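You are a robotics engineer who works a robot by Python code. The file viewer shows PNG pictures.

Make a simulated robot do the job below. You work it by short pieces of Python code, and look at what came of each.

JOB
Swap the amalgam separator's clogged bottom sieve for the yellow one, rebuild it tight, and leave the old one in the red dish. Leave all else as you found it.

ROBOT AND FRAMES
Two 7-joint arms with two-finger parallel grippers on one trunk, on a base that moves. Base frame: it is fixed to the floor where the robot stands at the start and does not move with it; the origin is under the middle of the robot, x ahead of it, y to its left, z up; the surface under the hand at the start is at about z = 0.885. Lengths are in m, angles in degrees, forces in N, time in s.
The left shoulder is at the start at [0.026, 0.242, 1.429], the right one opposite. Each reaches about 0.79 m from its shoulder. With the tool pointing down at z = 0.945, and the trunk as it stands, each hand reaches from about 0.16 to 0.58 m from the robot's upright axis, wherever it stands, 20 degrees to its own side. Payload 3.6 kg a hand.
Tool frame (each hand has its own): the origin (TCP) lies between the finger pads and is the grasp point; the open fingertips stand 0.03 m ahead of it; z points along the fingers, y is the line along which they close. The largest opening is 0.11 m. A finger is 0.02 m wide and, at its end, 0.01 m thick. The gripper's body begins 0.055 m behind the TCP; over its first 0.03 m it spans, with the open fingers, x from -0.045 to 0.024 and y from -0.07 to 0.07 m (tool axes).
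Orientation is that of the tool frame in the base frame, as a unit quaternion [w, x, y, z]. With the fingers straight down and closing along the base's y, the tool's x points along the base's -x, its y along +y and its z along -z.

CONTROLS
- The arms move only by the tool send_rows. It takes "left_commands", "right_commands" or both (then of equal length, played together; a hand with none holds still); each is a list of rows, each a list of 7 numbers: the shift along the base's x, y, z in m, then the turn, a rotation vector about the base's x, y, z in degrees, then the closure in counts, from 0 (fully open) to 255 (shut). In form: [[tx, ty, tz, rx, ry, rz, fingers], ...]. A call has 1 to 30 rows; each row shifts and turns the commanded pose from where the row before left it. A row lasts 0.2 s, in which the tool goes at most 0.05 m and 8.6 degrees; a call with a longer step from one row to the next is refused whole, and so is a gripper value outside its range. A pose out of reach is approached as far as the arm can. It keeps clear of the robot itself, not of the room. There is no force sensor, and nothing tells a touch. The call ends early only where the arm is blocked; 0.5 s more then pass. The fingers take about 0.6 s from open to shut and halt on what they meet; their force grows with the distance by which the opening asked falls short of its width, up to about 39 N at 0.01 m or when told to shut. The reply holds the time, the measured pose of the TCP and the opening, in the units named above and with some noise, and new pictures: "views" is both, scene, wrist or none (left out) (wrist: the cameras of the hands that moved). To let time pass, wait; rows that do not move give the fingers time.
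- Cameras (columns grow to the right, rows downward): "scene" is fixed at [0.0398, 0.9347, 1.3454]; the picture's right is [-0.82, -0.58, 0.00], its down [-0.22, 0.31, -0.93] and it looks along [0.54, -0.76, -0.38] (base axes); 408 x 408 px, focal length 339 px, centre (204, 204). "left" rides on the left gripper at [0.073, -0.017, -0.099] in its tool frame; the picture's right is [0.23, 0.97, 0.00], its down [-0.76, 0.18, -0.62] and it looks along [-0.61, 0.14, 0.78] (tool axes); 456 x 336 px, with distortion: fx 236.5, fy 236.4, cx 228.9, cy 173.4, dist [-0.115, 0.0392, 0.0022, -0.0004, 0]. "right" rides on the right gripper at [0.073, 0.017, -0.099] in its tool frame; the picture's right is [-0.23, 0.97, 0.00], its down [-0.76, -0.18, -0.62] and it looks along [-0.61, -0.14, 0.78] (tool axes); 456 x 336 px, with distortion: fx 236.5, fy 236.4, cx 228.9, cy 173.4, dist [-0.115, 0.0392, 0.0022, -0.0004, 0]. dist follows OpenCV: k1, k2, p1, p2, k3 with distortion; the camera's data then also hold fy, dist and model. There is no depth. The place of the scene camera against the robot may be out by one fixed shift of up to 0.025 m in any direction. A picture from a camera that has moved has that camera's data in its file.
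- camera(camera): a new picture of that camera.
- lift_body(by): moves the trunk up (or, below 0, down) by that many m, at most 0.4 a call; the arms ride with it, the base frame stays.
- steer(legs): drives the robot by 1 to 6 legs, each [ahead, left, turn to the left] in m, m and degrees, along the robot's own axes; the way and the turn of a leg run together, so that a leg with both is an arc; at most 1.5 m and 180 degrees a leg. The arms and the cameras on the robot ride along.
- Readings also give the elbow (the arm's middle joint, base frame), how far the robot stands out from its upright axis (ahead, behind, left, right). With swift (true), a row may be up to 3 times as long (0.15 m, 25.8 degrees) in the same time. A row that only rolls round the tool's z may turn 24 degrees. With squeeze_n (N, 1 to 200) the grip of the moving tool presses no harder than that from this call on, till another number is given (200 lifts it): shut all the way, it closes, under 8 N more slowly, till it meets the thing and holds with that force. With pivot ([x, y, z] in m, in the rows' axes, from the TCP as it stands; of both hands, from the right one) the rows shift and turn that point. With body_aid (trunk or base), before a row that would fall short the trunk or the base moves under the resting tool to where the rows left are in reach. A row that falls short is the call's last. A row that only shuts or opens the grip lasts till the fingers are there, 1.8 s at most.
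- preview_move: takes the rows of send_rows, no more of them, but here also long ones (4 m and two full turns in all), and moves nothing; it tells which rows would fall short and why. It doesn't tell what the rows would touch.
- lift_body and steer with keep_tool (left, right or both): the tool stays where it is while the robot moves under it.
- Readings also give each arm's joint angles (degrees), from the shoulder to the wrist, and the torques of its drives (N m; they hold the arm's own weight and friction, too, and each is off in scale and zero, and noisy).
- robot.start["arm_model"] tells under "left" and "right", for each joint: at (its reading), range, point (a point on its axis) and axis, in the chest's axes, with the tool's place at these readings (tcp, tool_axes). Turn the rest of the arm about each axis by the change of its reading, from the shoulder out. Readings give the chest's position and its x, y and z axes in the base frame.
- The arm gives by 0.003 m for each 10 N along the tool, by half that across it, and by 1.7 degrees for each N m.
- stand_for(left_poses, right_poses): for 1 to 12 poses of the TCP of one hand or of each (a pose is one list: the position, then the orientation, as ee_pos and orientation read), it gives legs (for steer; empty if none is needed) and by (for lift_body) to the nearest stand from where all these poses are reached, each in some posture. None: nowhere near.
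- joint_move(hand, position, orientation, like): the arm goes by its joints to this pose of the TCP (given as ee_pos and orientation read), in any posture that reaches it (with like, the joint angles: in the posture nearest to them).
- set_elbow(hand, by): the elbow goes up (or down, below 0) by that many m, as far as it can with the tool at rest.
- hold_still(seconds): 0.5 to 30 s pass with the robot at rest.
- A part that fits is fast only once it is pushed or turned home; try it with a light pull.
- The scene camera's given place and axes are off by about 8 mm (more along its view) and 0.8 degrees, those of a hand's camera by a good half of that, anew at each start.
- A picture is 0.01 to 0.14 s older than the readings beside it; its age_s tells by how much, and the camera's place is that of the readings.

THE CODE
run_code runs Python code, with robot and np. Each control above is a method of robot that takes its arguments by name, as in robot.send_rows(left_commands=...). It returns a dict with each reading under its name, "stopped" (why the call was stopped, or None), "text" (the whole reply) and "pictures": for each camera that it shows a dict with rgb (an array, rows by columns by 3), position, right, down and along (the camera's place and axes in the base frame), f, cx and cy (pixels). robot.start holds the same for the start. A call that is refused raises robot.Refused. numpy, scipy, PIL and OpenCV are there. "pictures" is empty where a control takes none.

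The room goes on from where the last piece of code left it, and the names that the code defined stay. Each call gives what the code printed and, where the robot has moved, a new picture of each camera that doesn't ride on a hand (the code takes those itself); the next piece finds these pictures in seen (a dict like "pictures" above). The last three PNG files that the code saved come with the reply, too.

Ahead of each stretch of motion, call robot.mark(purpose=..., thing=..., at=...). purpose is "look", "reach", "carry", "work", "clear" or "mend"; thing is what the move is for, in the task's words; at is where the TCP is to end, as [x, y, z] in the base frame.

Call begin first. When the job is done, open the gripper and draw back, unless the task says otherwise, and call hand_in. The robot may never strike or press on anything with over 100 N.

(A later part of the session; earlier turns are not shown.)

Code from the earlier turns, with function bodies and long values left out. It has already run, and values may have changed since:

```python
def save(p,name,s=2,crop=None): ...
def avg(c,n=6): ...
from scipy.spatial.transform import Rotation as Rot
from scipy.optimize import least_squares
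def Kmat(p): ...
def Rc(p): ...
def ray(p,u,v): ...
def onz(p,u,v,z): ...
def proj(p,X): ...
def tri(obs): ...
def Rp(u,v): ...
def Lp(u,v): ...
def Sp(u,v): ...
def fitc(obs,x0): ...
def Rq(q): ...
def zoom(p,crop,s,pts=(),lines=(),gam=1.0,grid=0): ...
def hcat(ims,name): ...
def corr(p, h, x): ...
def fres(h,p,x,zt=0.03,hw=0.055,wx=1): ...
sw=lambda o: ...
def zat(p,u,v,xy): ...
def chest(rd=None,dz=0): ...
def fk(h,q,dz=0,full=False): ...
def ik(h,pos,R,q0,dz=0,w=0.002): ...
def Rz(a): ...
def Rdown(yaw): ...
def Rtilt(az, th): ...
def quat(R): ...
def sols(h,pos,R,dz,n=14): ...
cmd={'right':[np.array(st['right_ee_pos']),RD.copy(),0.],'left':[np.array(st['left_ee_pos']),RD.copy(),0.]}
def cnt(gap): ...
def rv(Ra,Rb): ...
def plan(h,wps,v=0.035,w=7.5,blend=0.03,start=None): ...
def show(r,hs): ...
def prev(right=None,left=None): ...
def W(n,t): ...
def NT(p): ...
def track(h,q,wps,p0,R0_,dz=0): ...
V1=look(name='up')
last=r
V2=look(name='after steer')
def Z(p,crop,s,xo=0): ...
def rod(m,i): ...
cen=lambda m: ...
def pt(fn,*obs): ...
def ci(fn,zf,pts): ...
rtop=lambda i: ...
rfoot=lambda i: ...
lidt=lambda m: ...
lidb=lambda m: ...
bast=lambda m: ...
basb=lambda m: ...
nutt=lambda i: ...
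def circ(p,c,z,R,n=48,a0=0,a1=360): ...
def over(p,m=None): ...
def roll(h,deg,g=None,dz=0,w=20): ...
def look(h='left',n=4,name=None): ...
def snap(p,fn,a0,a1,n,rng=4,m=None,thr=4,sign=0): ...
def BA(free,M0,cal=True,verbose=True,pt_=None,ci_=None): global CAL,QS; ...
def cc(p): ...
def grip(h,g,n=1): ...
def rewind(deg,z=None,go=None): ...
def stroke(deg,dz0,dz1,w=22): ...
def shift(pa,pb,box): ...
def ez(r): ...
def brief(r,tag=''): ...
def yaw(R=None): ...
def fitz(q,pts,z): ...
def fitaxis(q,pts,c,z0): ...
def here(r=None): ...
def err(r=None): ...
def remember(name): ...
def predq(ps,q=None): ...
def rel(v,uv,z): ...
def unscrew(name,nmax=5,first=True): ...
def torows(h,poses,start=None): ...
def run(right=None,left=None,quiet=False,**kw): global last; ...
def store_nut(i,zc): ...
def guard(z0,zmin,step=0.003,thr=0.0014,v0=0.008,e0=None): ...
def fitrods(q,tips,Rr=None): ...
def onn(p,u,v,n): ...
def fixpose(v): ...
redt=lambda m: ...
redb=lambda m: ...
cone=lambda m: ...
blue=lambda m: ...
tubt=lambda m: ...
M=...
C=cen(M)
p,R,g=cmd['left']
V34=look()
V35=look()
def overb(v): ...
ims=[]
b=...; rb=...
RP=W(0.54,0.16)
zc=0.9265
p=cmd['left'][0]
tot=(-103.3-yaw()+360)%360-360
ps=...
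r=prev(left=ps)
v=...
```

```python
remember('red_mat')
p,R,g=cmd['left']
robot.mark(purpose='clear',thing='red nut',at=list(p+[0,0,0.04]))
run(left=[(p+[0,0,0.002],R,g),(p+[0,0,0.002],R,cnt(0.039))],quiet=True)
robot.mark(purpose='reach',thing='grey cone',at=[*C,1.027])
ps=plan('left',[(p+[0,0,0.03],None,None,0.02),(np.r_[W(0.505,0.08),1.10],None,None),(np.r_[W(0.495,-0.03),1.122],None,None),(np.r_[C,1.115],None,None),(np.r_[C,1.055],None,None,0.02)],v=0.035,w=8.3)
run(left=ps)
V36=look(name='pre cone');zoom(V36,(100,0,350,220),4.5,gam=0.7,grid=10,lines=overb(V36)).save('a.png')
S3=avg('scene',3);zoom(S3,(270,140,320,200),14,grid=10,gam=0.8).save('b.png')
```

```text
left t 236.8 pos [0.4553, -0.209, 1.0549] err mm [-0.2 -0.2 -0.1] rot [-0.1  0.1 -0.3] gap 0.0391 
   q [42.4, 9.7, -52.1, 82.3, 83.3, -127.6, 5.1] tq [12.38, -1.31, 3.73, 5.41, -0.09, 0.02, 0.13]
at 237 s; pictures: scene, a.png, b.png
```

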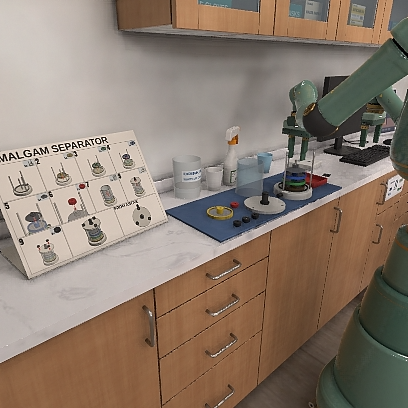

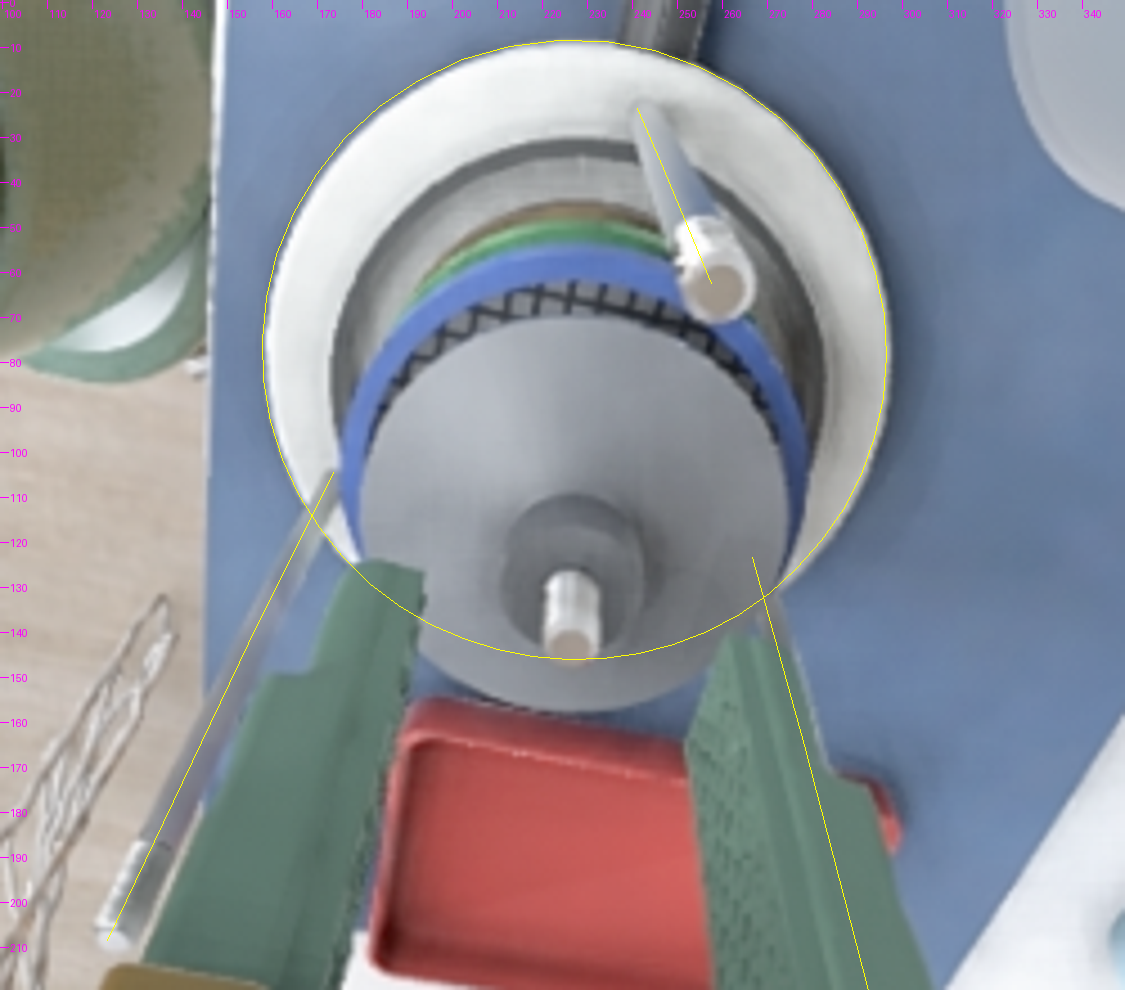

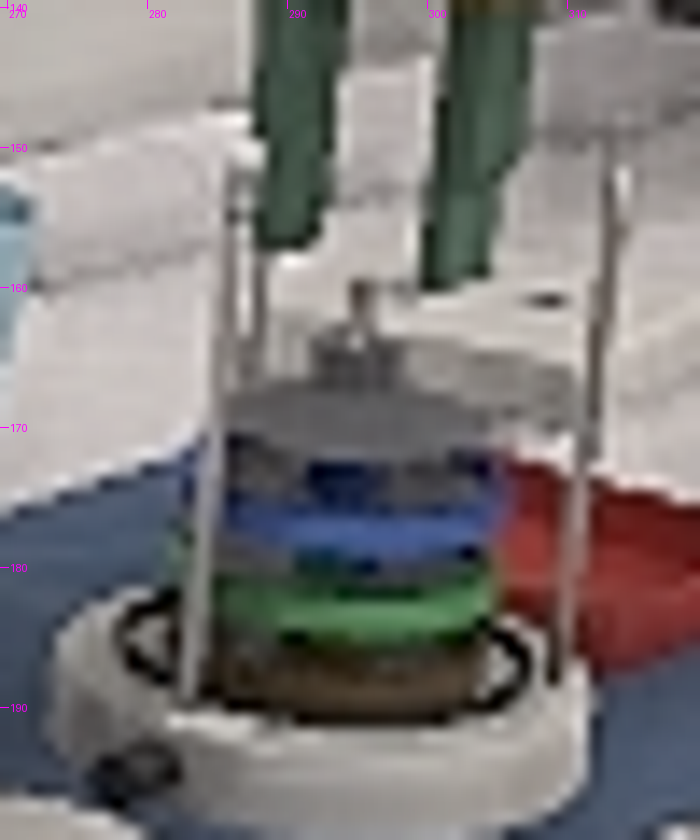

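```python
z36=Z(V36,(100,0),4.5);q=cc(V36)
X,d=rel(V36,z36(570,648)[1:],1.0195);print(X,d*1000)
print(fitrods(q,[z36(113,938),z36(717,292),None]))
h,s=fitaxis(q,[z36(*a) for a in[(500,590),(645,590),(572,524),(520,635),(625,635)]],X[:2],1.005);print('hub top',h,s)
print('hub base',least_squares(lambda x:[np.linalg.norm(onz(q,*z36(572,494)[1:],x[0])[:2]-X[:2])-h[1]],[0.995]).x)
p=cmd['left'][0];e=err()
ps=plan('left',[(np.r_[p[:2]+d[:2]*0.9,1.0265],None,None,0.009)]);run(left=ps+[ps[-1],(ps[-1][0],ps[-1][1],255)])
V37=look(name='cone gripped');remember('cone_on')
BP=W(0.457,0.312)
robot.mark(purpose='carry',thing='grey cone',at=[*BP,0.94])
p=cmd['left'][0]
run(left=plan('left',[(p+[0,0,0.012],None,None,0.004),(p+[0,0,0.042],None,None,0.008)]))
V38=look(name='cone above');remember('cone_above')
hcat([zoom(v,(110,0,340,230),3.3,gam=0.7,grid=10) for v in(V37,V38)],'a.png')
S3=avg('scene',3);zoom(S3,(270,130,320,200),12,grid=10,gam=0.8).save('b.png')
```

```text
[ 0.456  -0.2097  1.0195] [  0.7278  -0.7038 -35.4   ]
(array([  0.4558,  -0.2096, 196.9196,   1.0591]), array([0., 0., 0., 0.]))
hub top [1.003  0.0111] 0.0001294286172006928
hub base [0.9919]
left t 238.5 pos [0.4569, -0.2097, 1.0266] err mm [ 0.7 -0.3  0.1] rot [ 0.1  0.1 -0.3] gap 0.0208 
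   q [40.9, 8.9, -52.8, 78.1, 77.4, -120.9, -0.6] tq [12.73, -2.46, 3.6, 5.17, -0.08, 0.06, 0.08]
left t 240.3 pos [0.4573, -0.21, 1.0689] err mm [ 1.1 -0.6  0.4] rot [ 0.1  0.1 -0.3] gap 0.0208 
   q [43.8, 10.1, -52.3, 83.6, 86.4, -130.1, 7.8] tq [13.13, -2.65, 3.97, 4.92, 0.04, -0.09, 0.13]
at 240 s; pictures: scene, a.png, b.png
```

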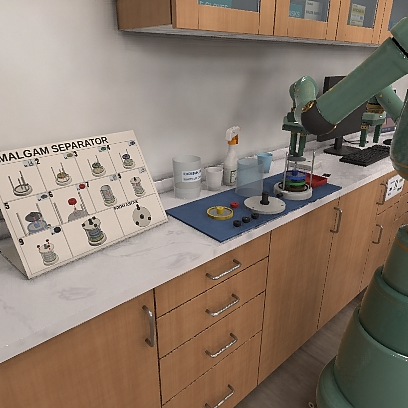

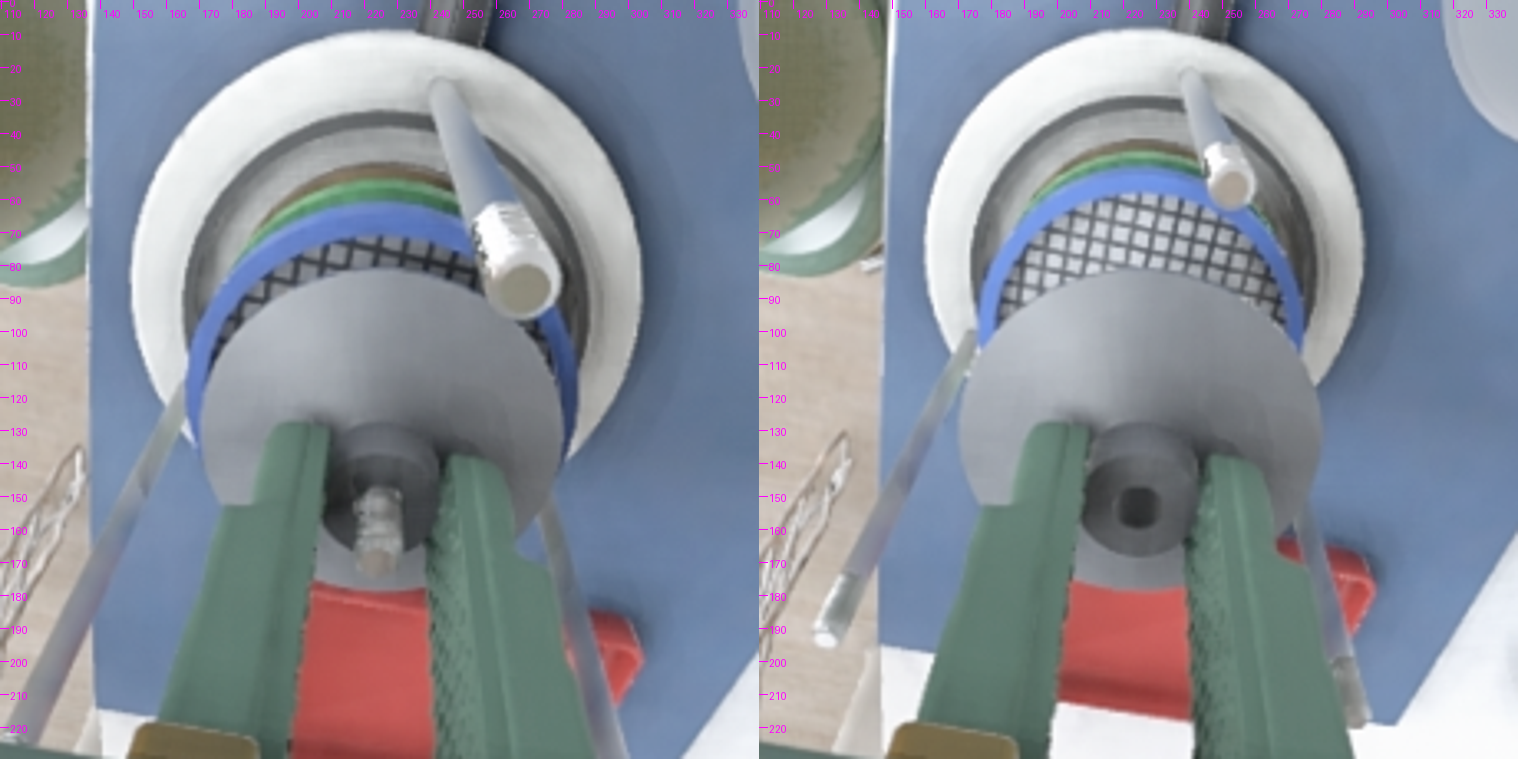

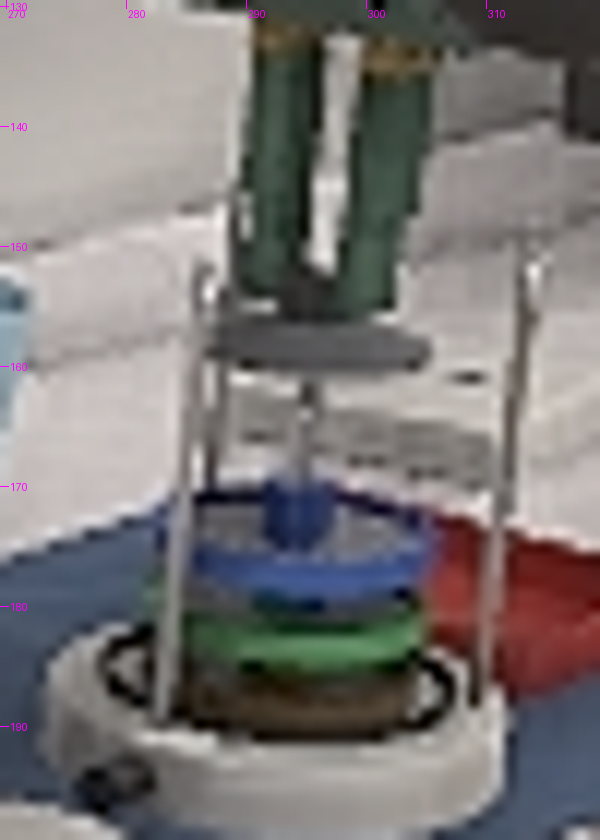

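```python
p=cmd['left'][0];zc=0.936
ps=plan('left',[(np.r_[p[:2],1.128],None,None,0.022),(np.r_[W(0.485,0.04),1.128],None,None),(np.r_[W(0.462,0.27),1.01],None,None),(np.r_[BP,zc+0.03],None,None),(np.r_[BP,zc+0.006],None,None,0.01)],v=0.04,w=8.3)
r=prev(left=ps)
if 'every row is in reach' in r['text']:
    run(left=ps);v=look()
    print(guard(1,zc-0.006,step=0.004,e0=min(err()[2],0.0003)))
    v2=look();zoom(v2,(0,0,456,336),2.5,gam=0.8).save('a.png')
```

```text
17 rows: every row is in reach
left t 244.0 pos [0.5166, 0.1983, 0.9409] err mm [ 0.2 -0.2 -1.1] rot [ 0.1  0.1 -0.3] gap 0.0208 
   q [21.2, 42.5, -22.7, 64.9, 74.9, -92.1, -64.4] tq [9.3, 10.08, 4.01, 4.34, -0.08, 0.04, 0.19]
g t 244.6 pos [0.5165, 0.1981, 0.9372] err [ 0.1 -0.4 -0.8] gap 0.0208 q7 -65.2 tq [9.83, 9.35, 3.85, 4.29, -0.11, -0.03, 0.19]
g t 245.1 pos [0.5167, 0.1989, 0.9367] err [0.3 0.4 2.7] gap 0.0208 q7 -65.7 tq [8.95, 8.42, 3.39, 3.4, -0.3, 0.37, 0.09]
True
at 245 s; pictures: scene, a.png
```

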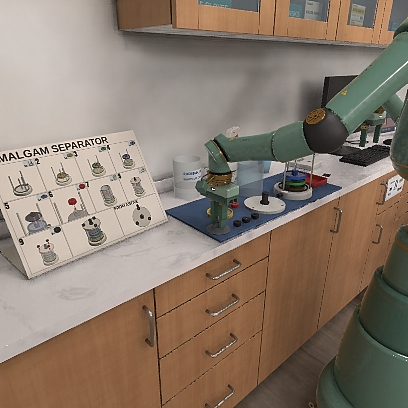

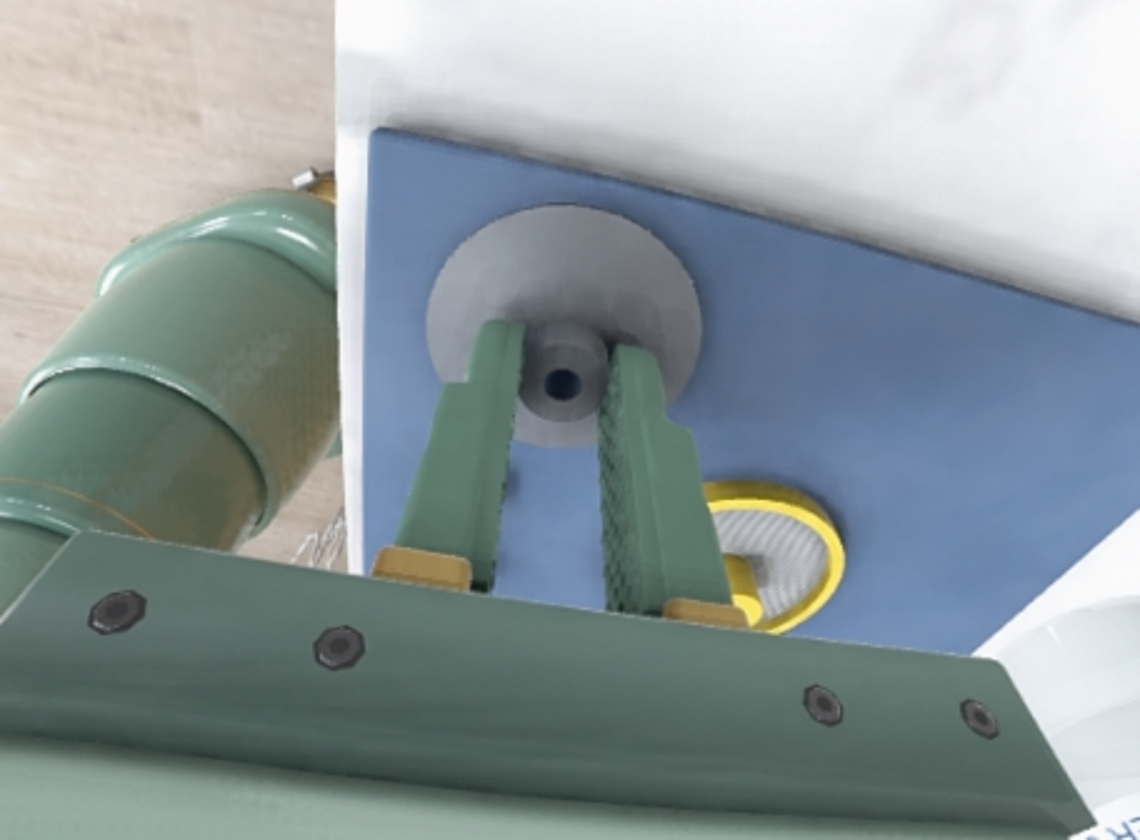

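```python
remember('cone_mat')
p,R,g=cmd['left']
robot.mark(purpose='clear',thing='grey cone',at=list(p+[0,0,0.04]))
run(left=[(p+[0,0,0.0025],R,g),(p+[0,0,0.0025],R,cnt(0.034))],quiet=True)
C=np.array([0.4559,-0.209]);M.update(cx=C[0],cy=C[1],phi=197.1)
AZ=137.1;TH=50;RT=Rtilt(AZ,TH)
def sdir(az): return np.array([np.cos(np.radians(az)),np.sin(np.radians(az))])
def tp(c,ztop,az=AZ,s=0.0145): return np.r_[np.array(c)+s*sdir(az),ztop+0.012]
robot.mark(purpose='reach',thing='blue sieve',at=list(tp(C,0.982)))
mid=Rot.from_rotvec(rv(R,RT)*0.6).as_matrix()@R
ps=plan('left',[(p+[0,0,0.035],None,None,0.02),(np.r_[W(0.44,0.12),1.09],mid,None),(tp(C,1.105,s=0.05),RT,None),(tp(C,1.075,s=0.02),None,None,0.02),(tp(C,1.04),None,None,0.015)],v=0.035,w=8.3)
print(predq(ps));r=prev(left=ps+plan('left',[(tp(C,0.936),None,None)],start=ps[-1]))
if 'every row is in reach' in r['text']:
    run(left=ps)
    V39=look(name='pre blue');zoom(V39,(0,0,456,336),3,gam=0.8,lines=overb(V39)).save('a.png')
    S3=avg('scene',3);zoom(S3,(255,100,345,205),9,grid=10,gam=0.8).save('b.png')
```

```text
(array([  23.,   31.,  -58.,  110.,   23.,  -61., -125.]), np.float64(0.0))
25 rows: every row is in reach
left t 250.6 pos [0.4436, -0.1995, 1.0513] err mm [-1.7 -0.4 -0.7] rot [0.2 0.  0. ] gap 0.0337 
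   q [22.1, 31.2, -57.1, 110.6, 22.8, -61.5, -125.4] tq [7.82, 1.16, 3.91, 6.13, -0.44, 0.41, 0.11]
at 251 s; pictures: scene, a.png, b.png
```

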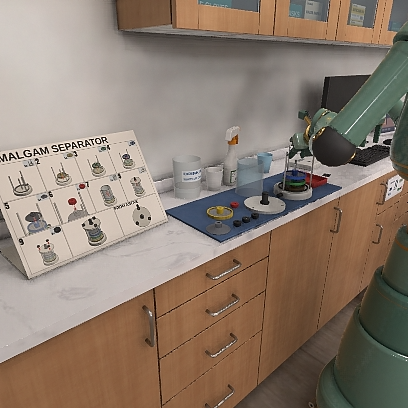

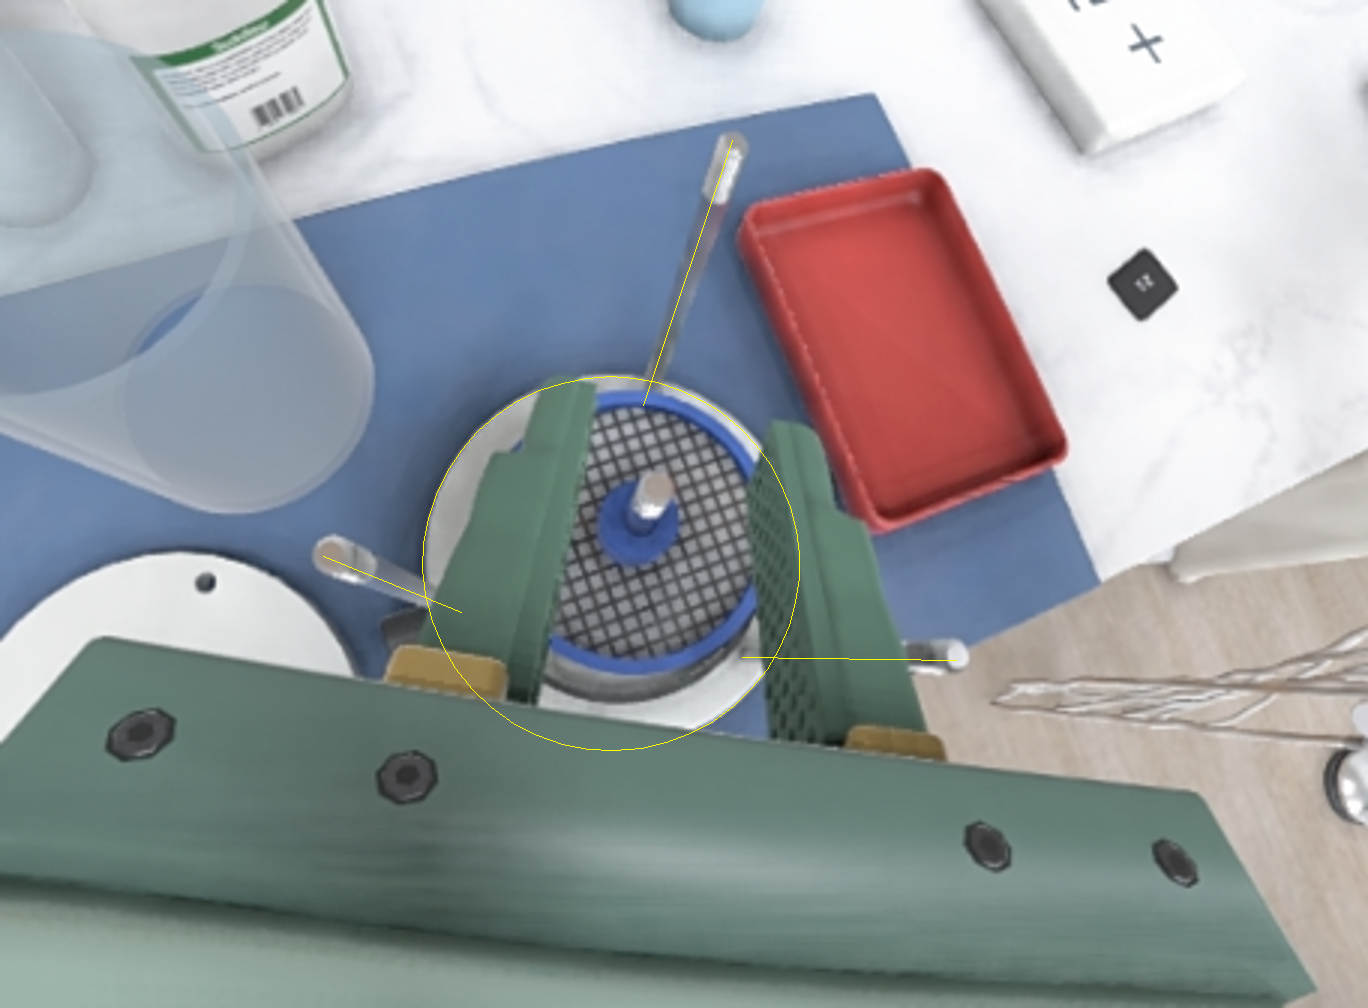

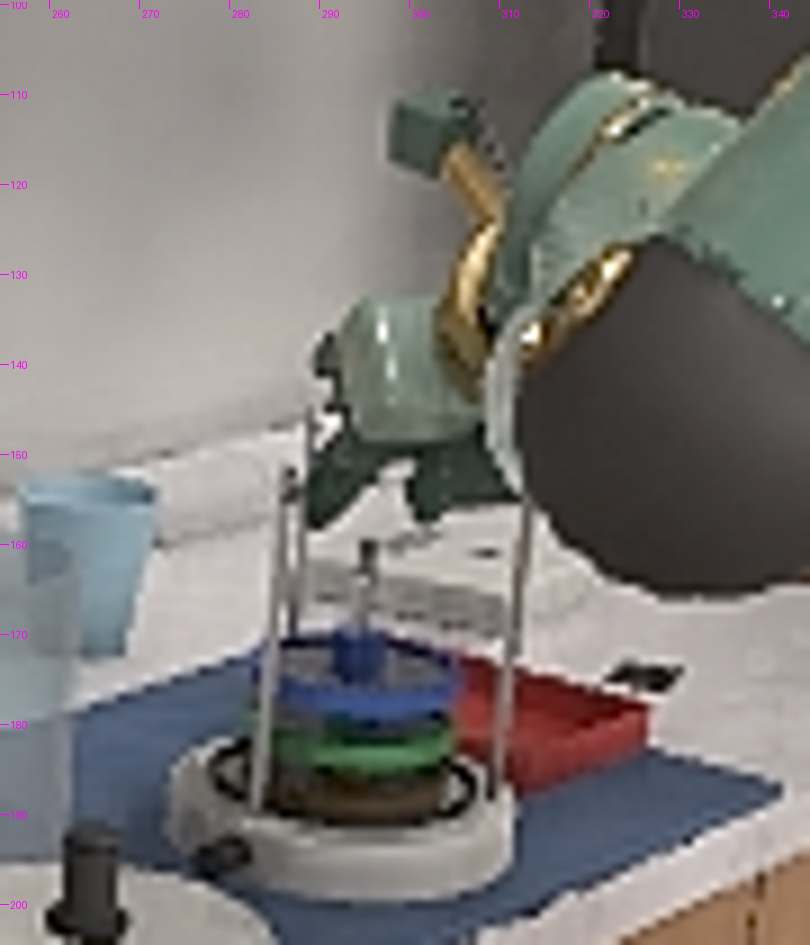

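```python
z39=Z(V39,(0,0),3);q=cc(V39)
X,d=rel(V39,z39(656,489)[1:],1.0195);print('post',X,d*1000)
fr,e=fitrods(q,[z39(958,657),z39(327,553),z39(733,143)]);print(fr,e)
print('hub',zat(q,*z39(639,522)[1:],X[:2]),'rim',fitaxis(q,[z39(*a) for a in[(640,390),(640,674),(720,415),(730,640),(560,648)]],X[:2],0.97))
DS=q['tcp'][:2]-(X[:2]+fr[:2])/2;print('tcp-post',DS*1000,'want',0.0145*sdir(AZ)*1000)
p=cmd['left'][0];dd=0.0145*sdir(AZ)-DS
ps=plan('left',[(np.r_[p[:2]+dd*0.7,1.03],None,None,0.012),(np.r_[p[:2]+dd*0.7,0.994],None,None,0.01)]);run(left=ps)
V40=look(name='at blue');zoom(V40,(0,0,456,336),3,gam=0.8,lines=overb(V40)).save('a.png')
S3=avg('scene',3);zoom(S3,(255,100,345,205),9,grid=10,gam=0.8).save('b.png')
```

```text
post [ 0.456  -0.2093  1.0195] [ 12.4022  -9.786  -31.8   ]
[  0.4561  -0.2095 197.0779   1.0594] [-0.5  0.1  0.2  0.4  0.3 -0.6]
hub [ 0.4556 -0.2095  0.9807] rim (array([0.9765, 0.0402]), np.float64(0.0008016981913893408))
tcp-post [-12.4629   9.9147] want [-10.6219   9.8705]
left t 252.3 pos [0.446, -0.1988, 0.9944] err mm [-0.6  0.3  0.4] rot [ 0.1  0.1 -0.1] gap 0.0337 
   q [19.3, 28.5, -58.3, 99.7, 14.3, -49.5, -127.7] tq [7.72, 0.96, 3.72, 6.19, -0.29, 0.3, 0.18]
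at 252 s; pictures: scene, a.png, b.png
```

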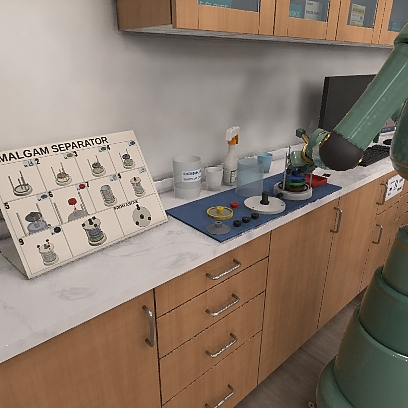

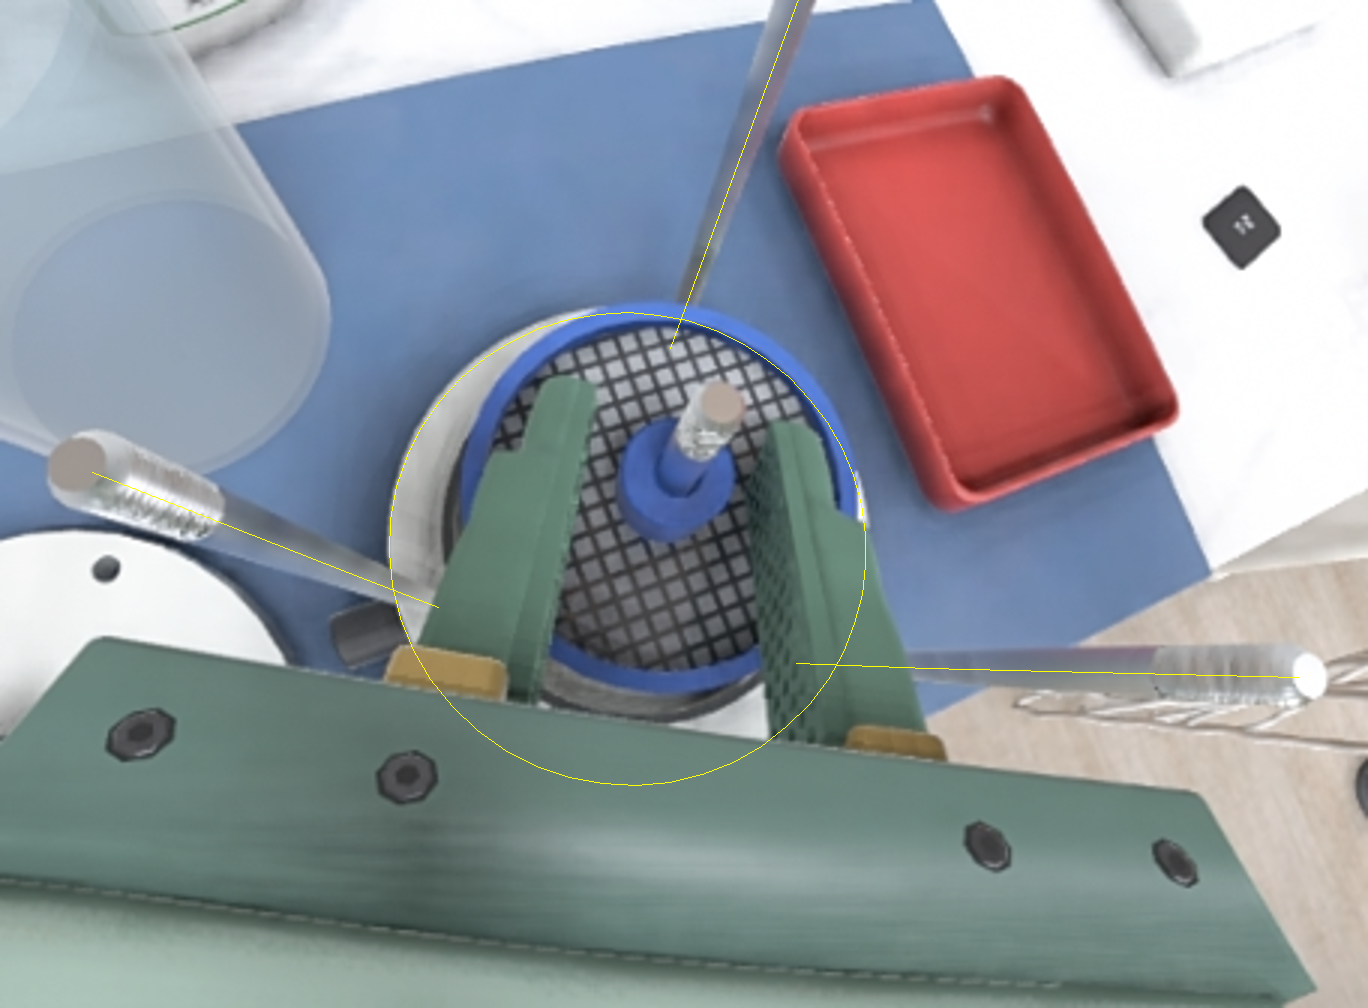

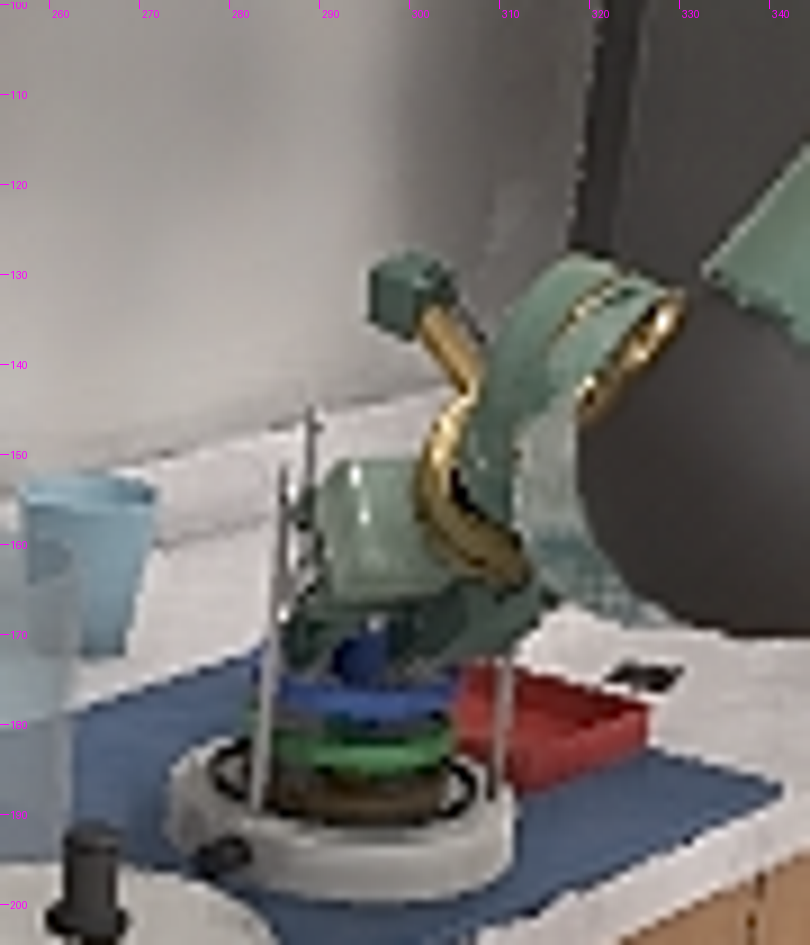

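```python
z40=Z(V40,(0,0),3);q=cc(V40)
X,d=rel(V40,z40(722,403)[1:],1.0195);print('post',X,d*1000,'hub',zat(q,*z40(680,475)[1:],X[:2]),'in tool',q['Rt'].T@(np.r_[X[:2],0.981]-q['tcp'])*1000)
p,R,g=cmd['left']
run(left=[(p,R,255)]);V41=look(name='blue gripped');remember('blue_on')
BLP=W(0.612,0.17)
robot.mark(purpose='carry',thing='blue sieve',at=list(tp(BLP,0.9135,az=166.7)))
run(left=plan('left',[(p+[0,0,0.012],None,None,0.004),(p+[0,0,0.065],None,None,0.009)]))
V42=look(name='blue above');remember('blue_above')
zoom(V41,(90,30,350,250),4,gam=0.8,grid=10).save('a.png');zoom(V42,(90,30,350,250),4,gam=0.8,grid=10).save('b.png')
S3=avg('scene',3);zoom(S3,(255,100,345,205),9,grid=10,gam=0.8).save('c.png')
```

```text
post [ 0.4567 -0.2099  1.0195] [ 10.7423 -11.0823  25.1   ] hub [ 0.4561 -0.2101  0.9796] in tool [-0.3328  0.7671 20.4224]
left t 252.8 pos [0.4468, -0.1995, 0.9938] err mm [ 0.2 -0.4 -0.2] rot [ 0.1  0.1 -0.1] gap 0.0196 
   q [19.3, 28.6, -58.3, 99.8, 14.3, -49.5, -127.6] tq [8.1, 1.0, 3.16, 5.61, -0.32, 0.36, 0.1]
left t 255.0 pos [0.4471, -0.1982, 1.0592] err mm [0.5 0.9 0.2] rot [ 0.2  0.2 -0.1] gap 0.0196 
   q [22.8, 31.4, -56.9, 111.3, 24.1, -62.5, -125.3] tq [8.96, 1.22, 4.28, 5.69, -0.42, 0.55, 0.12]
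at 255 s; pictures: scene, a.png, b.png, c.png
```

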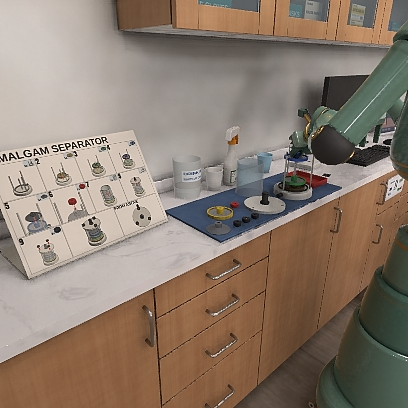

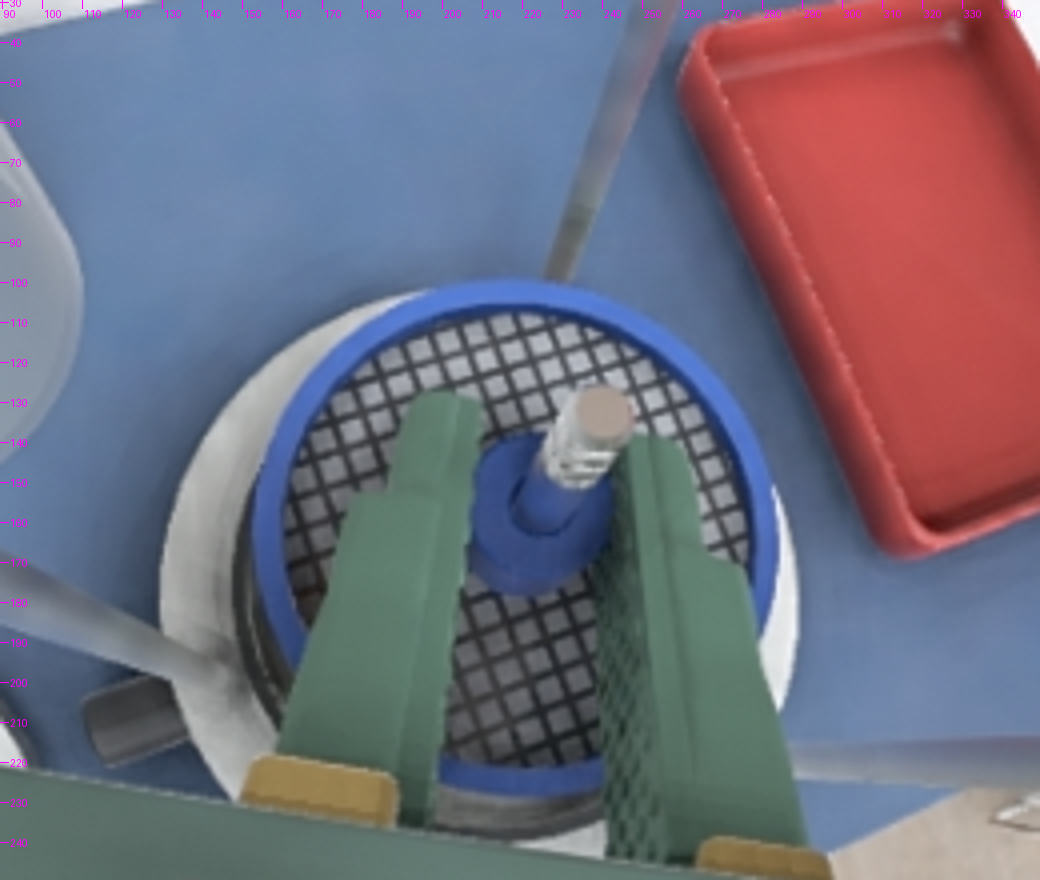

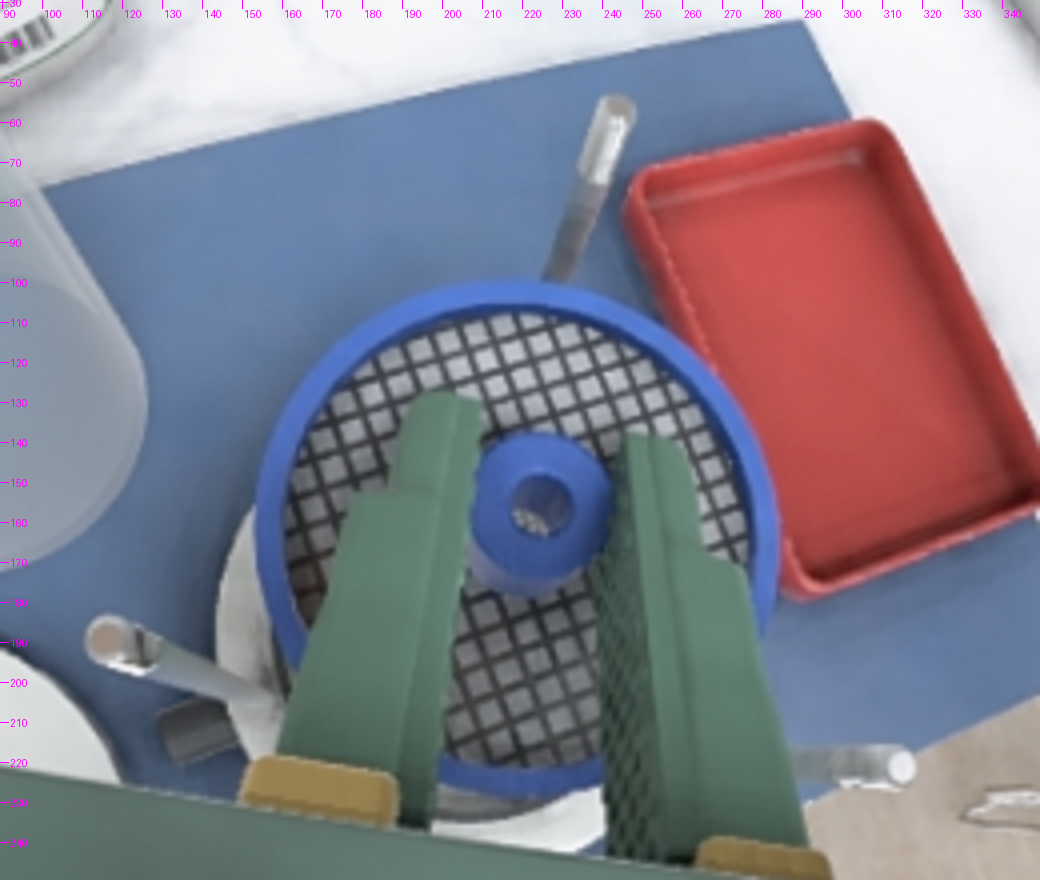

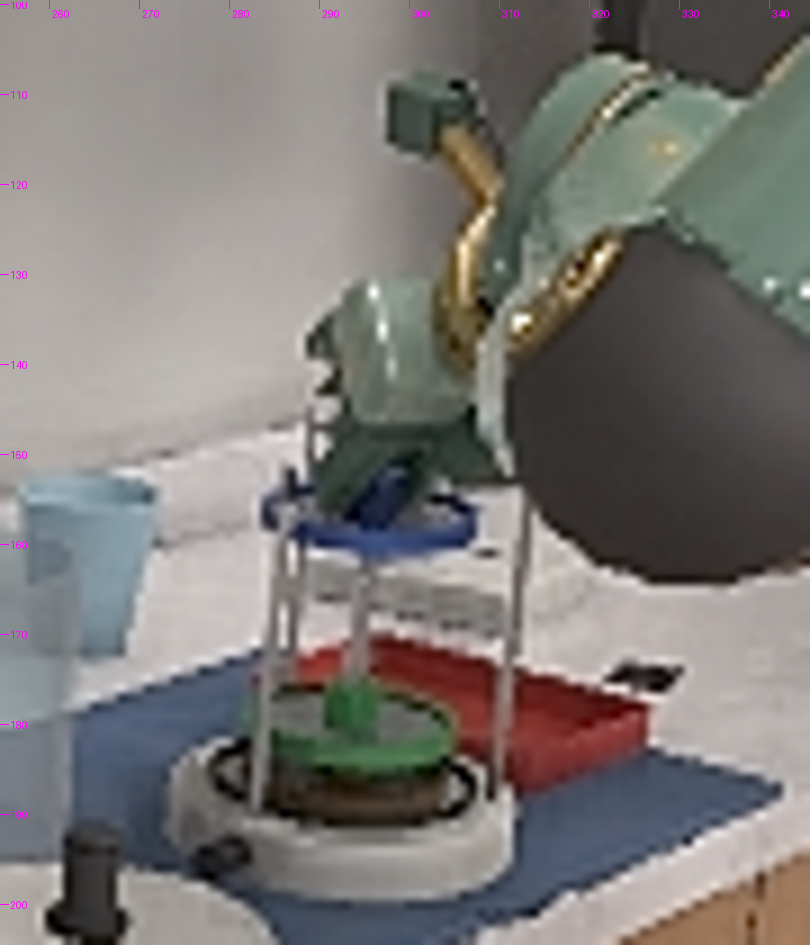

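```python
AZS=166.7;RS=Rtilt(AZS,TH)
def store_sieve(P,via,ztop=0.9145):
    p=cmd['left'][0]
    ps=plan('left',[(np.r_[p[:2],1.112],None,None,0.018),(np.r_[W(0.475,0.02),1.118],Rtilt(AZ+10,TH),None),(np.r_[via,1.07],Rtilt(AZ+22,TH),None),(tp(P,ztop+0.05,AZS),RS,None),(tp(P,ztop+0.02,AZS),None,None,0.02),(tp(P,ztop+0.006,AZS),None,None,0.008)],v=0.035,w=8.3)
    print(predq(ps));r=prev(left=ps+plan('left',[(tp(P,ztop-0.005,AZS),None,None)],start=ps[-1]))
    if 'every row is in reach' in r['text']:
        run(left=ps);v=look()
        print(guard(2,ztop+0.012-0.008,step=0.004,e0=min(err()[2],0.0003)))
        v2=look();zoom(v2,(0,0,456,336),2.5,gam=0.8).save('a.png')
        S3=avg('scene',3);zoom(S3,(195,140,305,235),8,grid=10,gam=0.8).save('c.png')
store_sieve(BLP,W(0.53,0.15))
```

```text
(array([  25.,   33.,  -45.,   64.,   12.,  -26., -125.]), np.float64(0.0))
18 rows: every row is in reach
left t 258.7 pos [0.6202, 0.0289, 0.9338] err mm [-0.3  0.9  1.3] rot [ 0.1 -0.2 -0.6] gap 0.0201 
   q [24.3, 33.5, -44.6, 64.8, 12.0, -26.6, -124.9] tq [10.54, 5.23, 4.3, 4.38, -0.32, 0.45, 0.13]
g t 259.3 pos [0.6197, 0.03, 0.9294] err [-0.8  2.   0.9] gap 0.0201 q7 -125.0 tq [11.06, 5.01, 3.65, 4.2, -0.19, 0.45, 0.07]
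g t 259.9 pos [0.6199, 0.0273, 0.9262] err [-0.6 -0.7  1.7] gap 0.0201 q7 -125.1 tq [9.34, 4.86, 2.93, 3.4, -0.17, 0.18, 0.07]
True
at 260 s; pictures: scene, a.png, c.png
```

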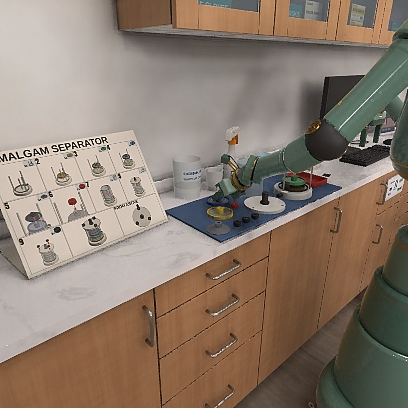

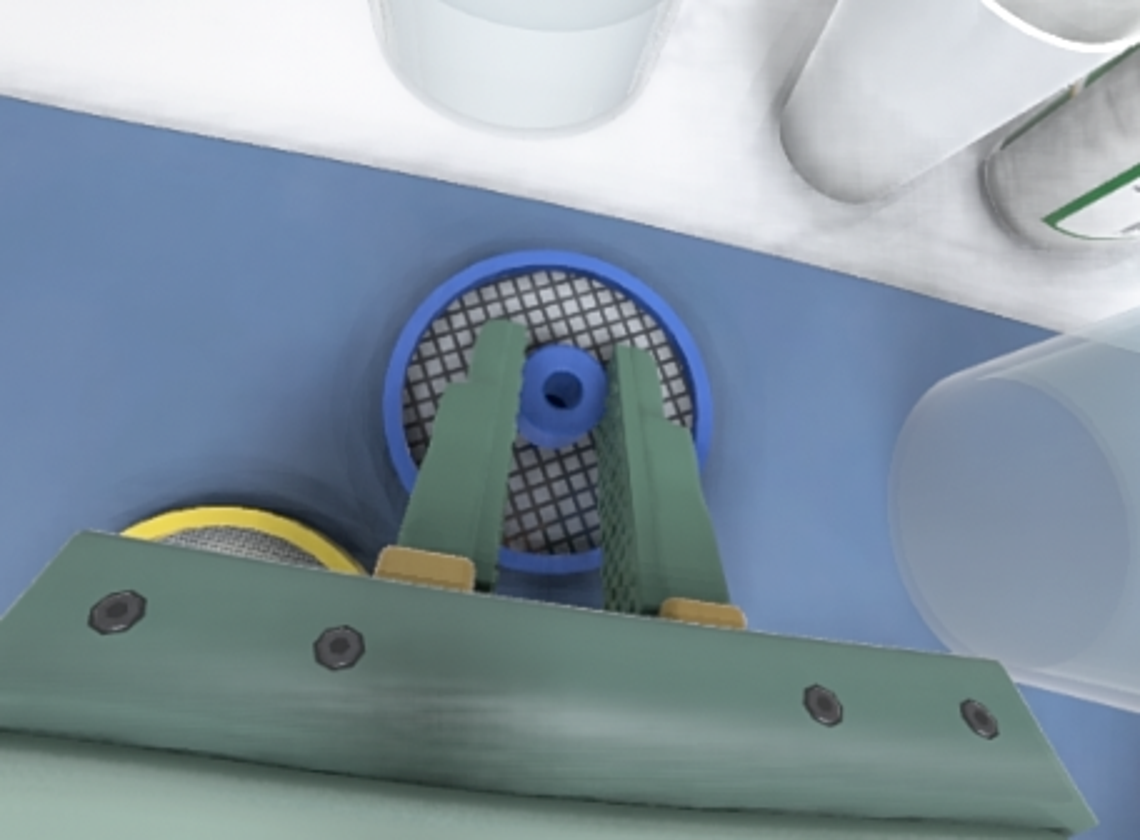

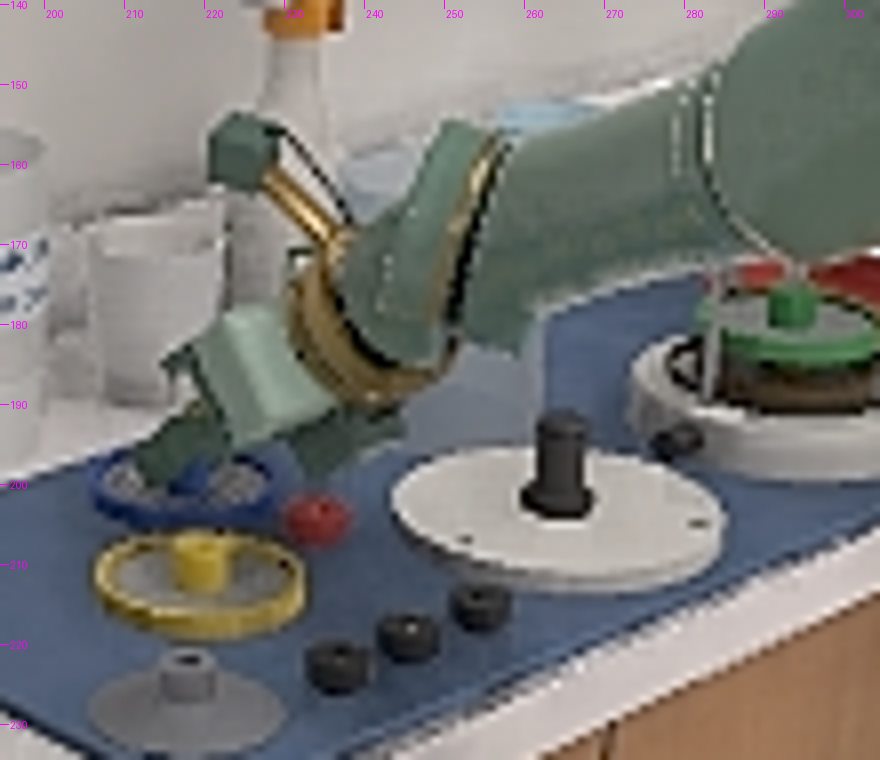

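```python
remember('blue_mat')
C=np.array([0.4563,-0.2095]);M.update(cx=C[0],cy=C[1])
GS=cnt(0.033)
def leave_to_post(name,nxt,ztop,via):
    p,R,g=cmd['left']
    robot.mark(purpose='clear',thing=name,at=list(p+[0,0,0.04]))
    run(left=[(p+[0,0,0.0012],R,g),(p+[0,0,0.0012],R,GS)],quiet=True)
    robot.mark(purpose='reach',thing=nxt,at=list(tp(C,ztop)))
    ps=plan('left',[(p+[0,0,0.035],None,None,0.02),(np.r_[via,1.07],Rtilt(AZ+20,TH),None),(np.r_[W(0.465,0.0),1.112],Rtilt(AZ+7,TH),None),(tp(C,1.095,s=0.025),RT,None),(tp(C,1.06),None,None,0.02),(tp(C,ztop+0.02),None,None,0.018)],v=0.035,w=8.3)
    run(left=ps)
leave_to_post('blue sieve','green sieve',0.958,W(0.52,0.15))
V43=look(name='pre green');zoom(V43,(0,0,456,336),3,gam=0.8).save('a.png')
```

```text
left t 265.0 pos [0.4462, -0.1994, 0.9905] err mm [0.5 0.2 0.5] rot [ 0.1 -0.4 -0.3] gap 0.0339 
   q [19.1, 28.3, -58.4, 99.1, 13.5, -48.7, -128.0] tq [7.75, 1.25, 3.56, 6.29, -0.33, 0.35, 0.16]
at 265 s; pictures: scene, a.png
```

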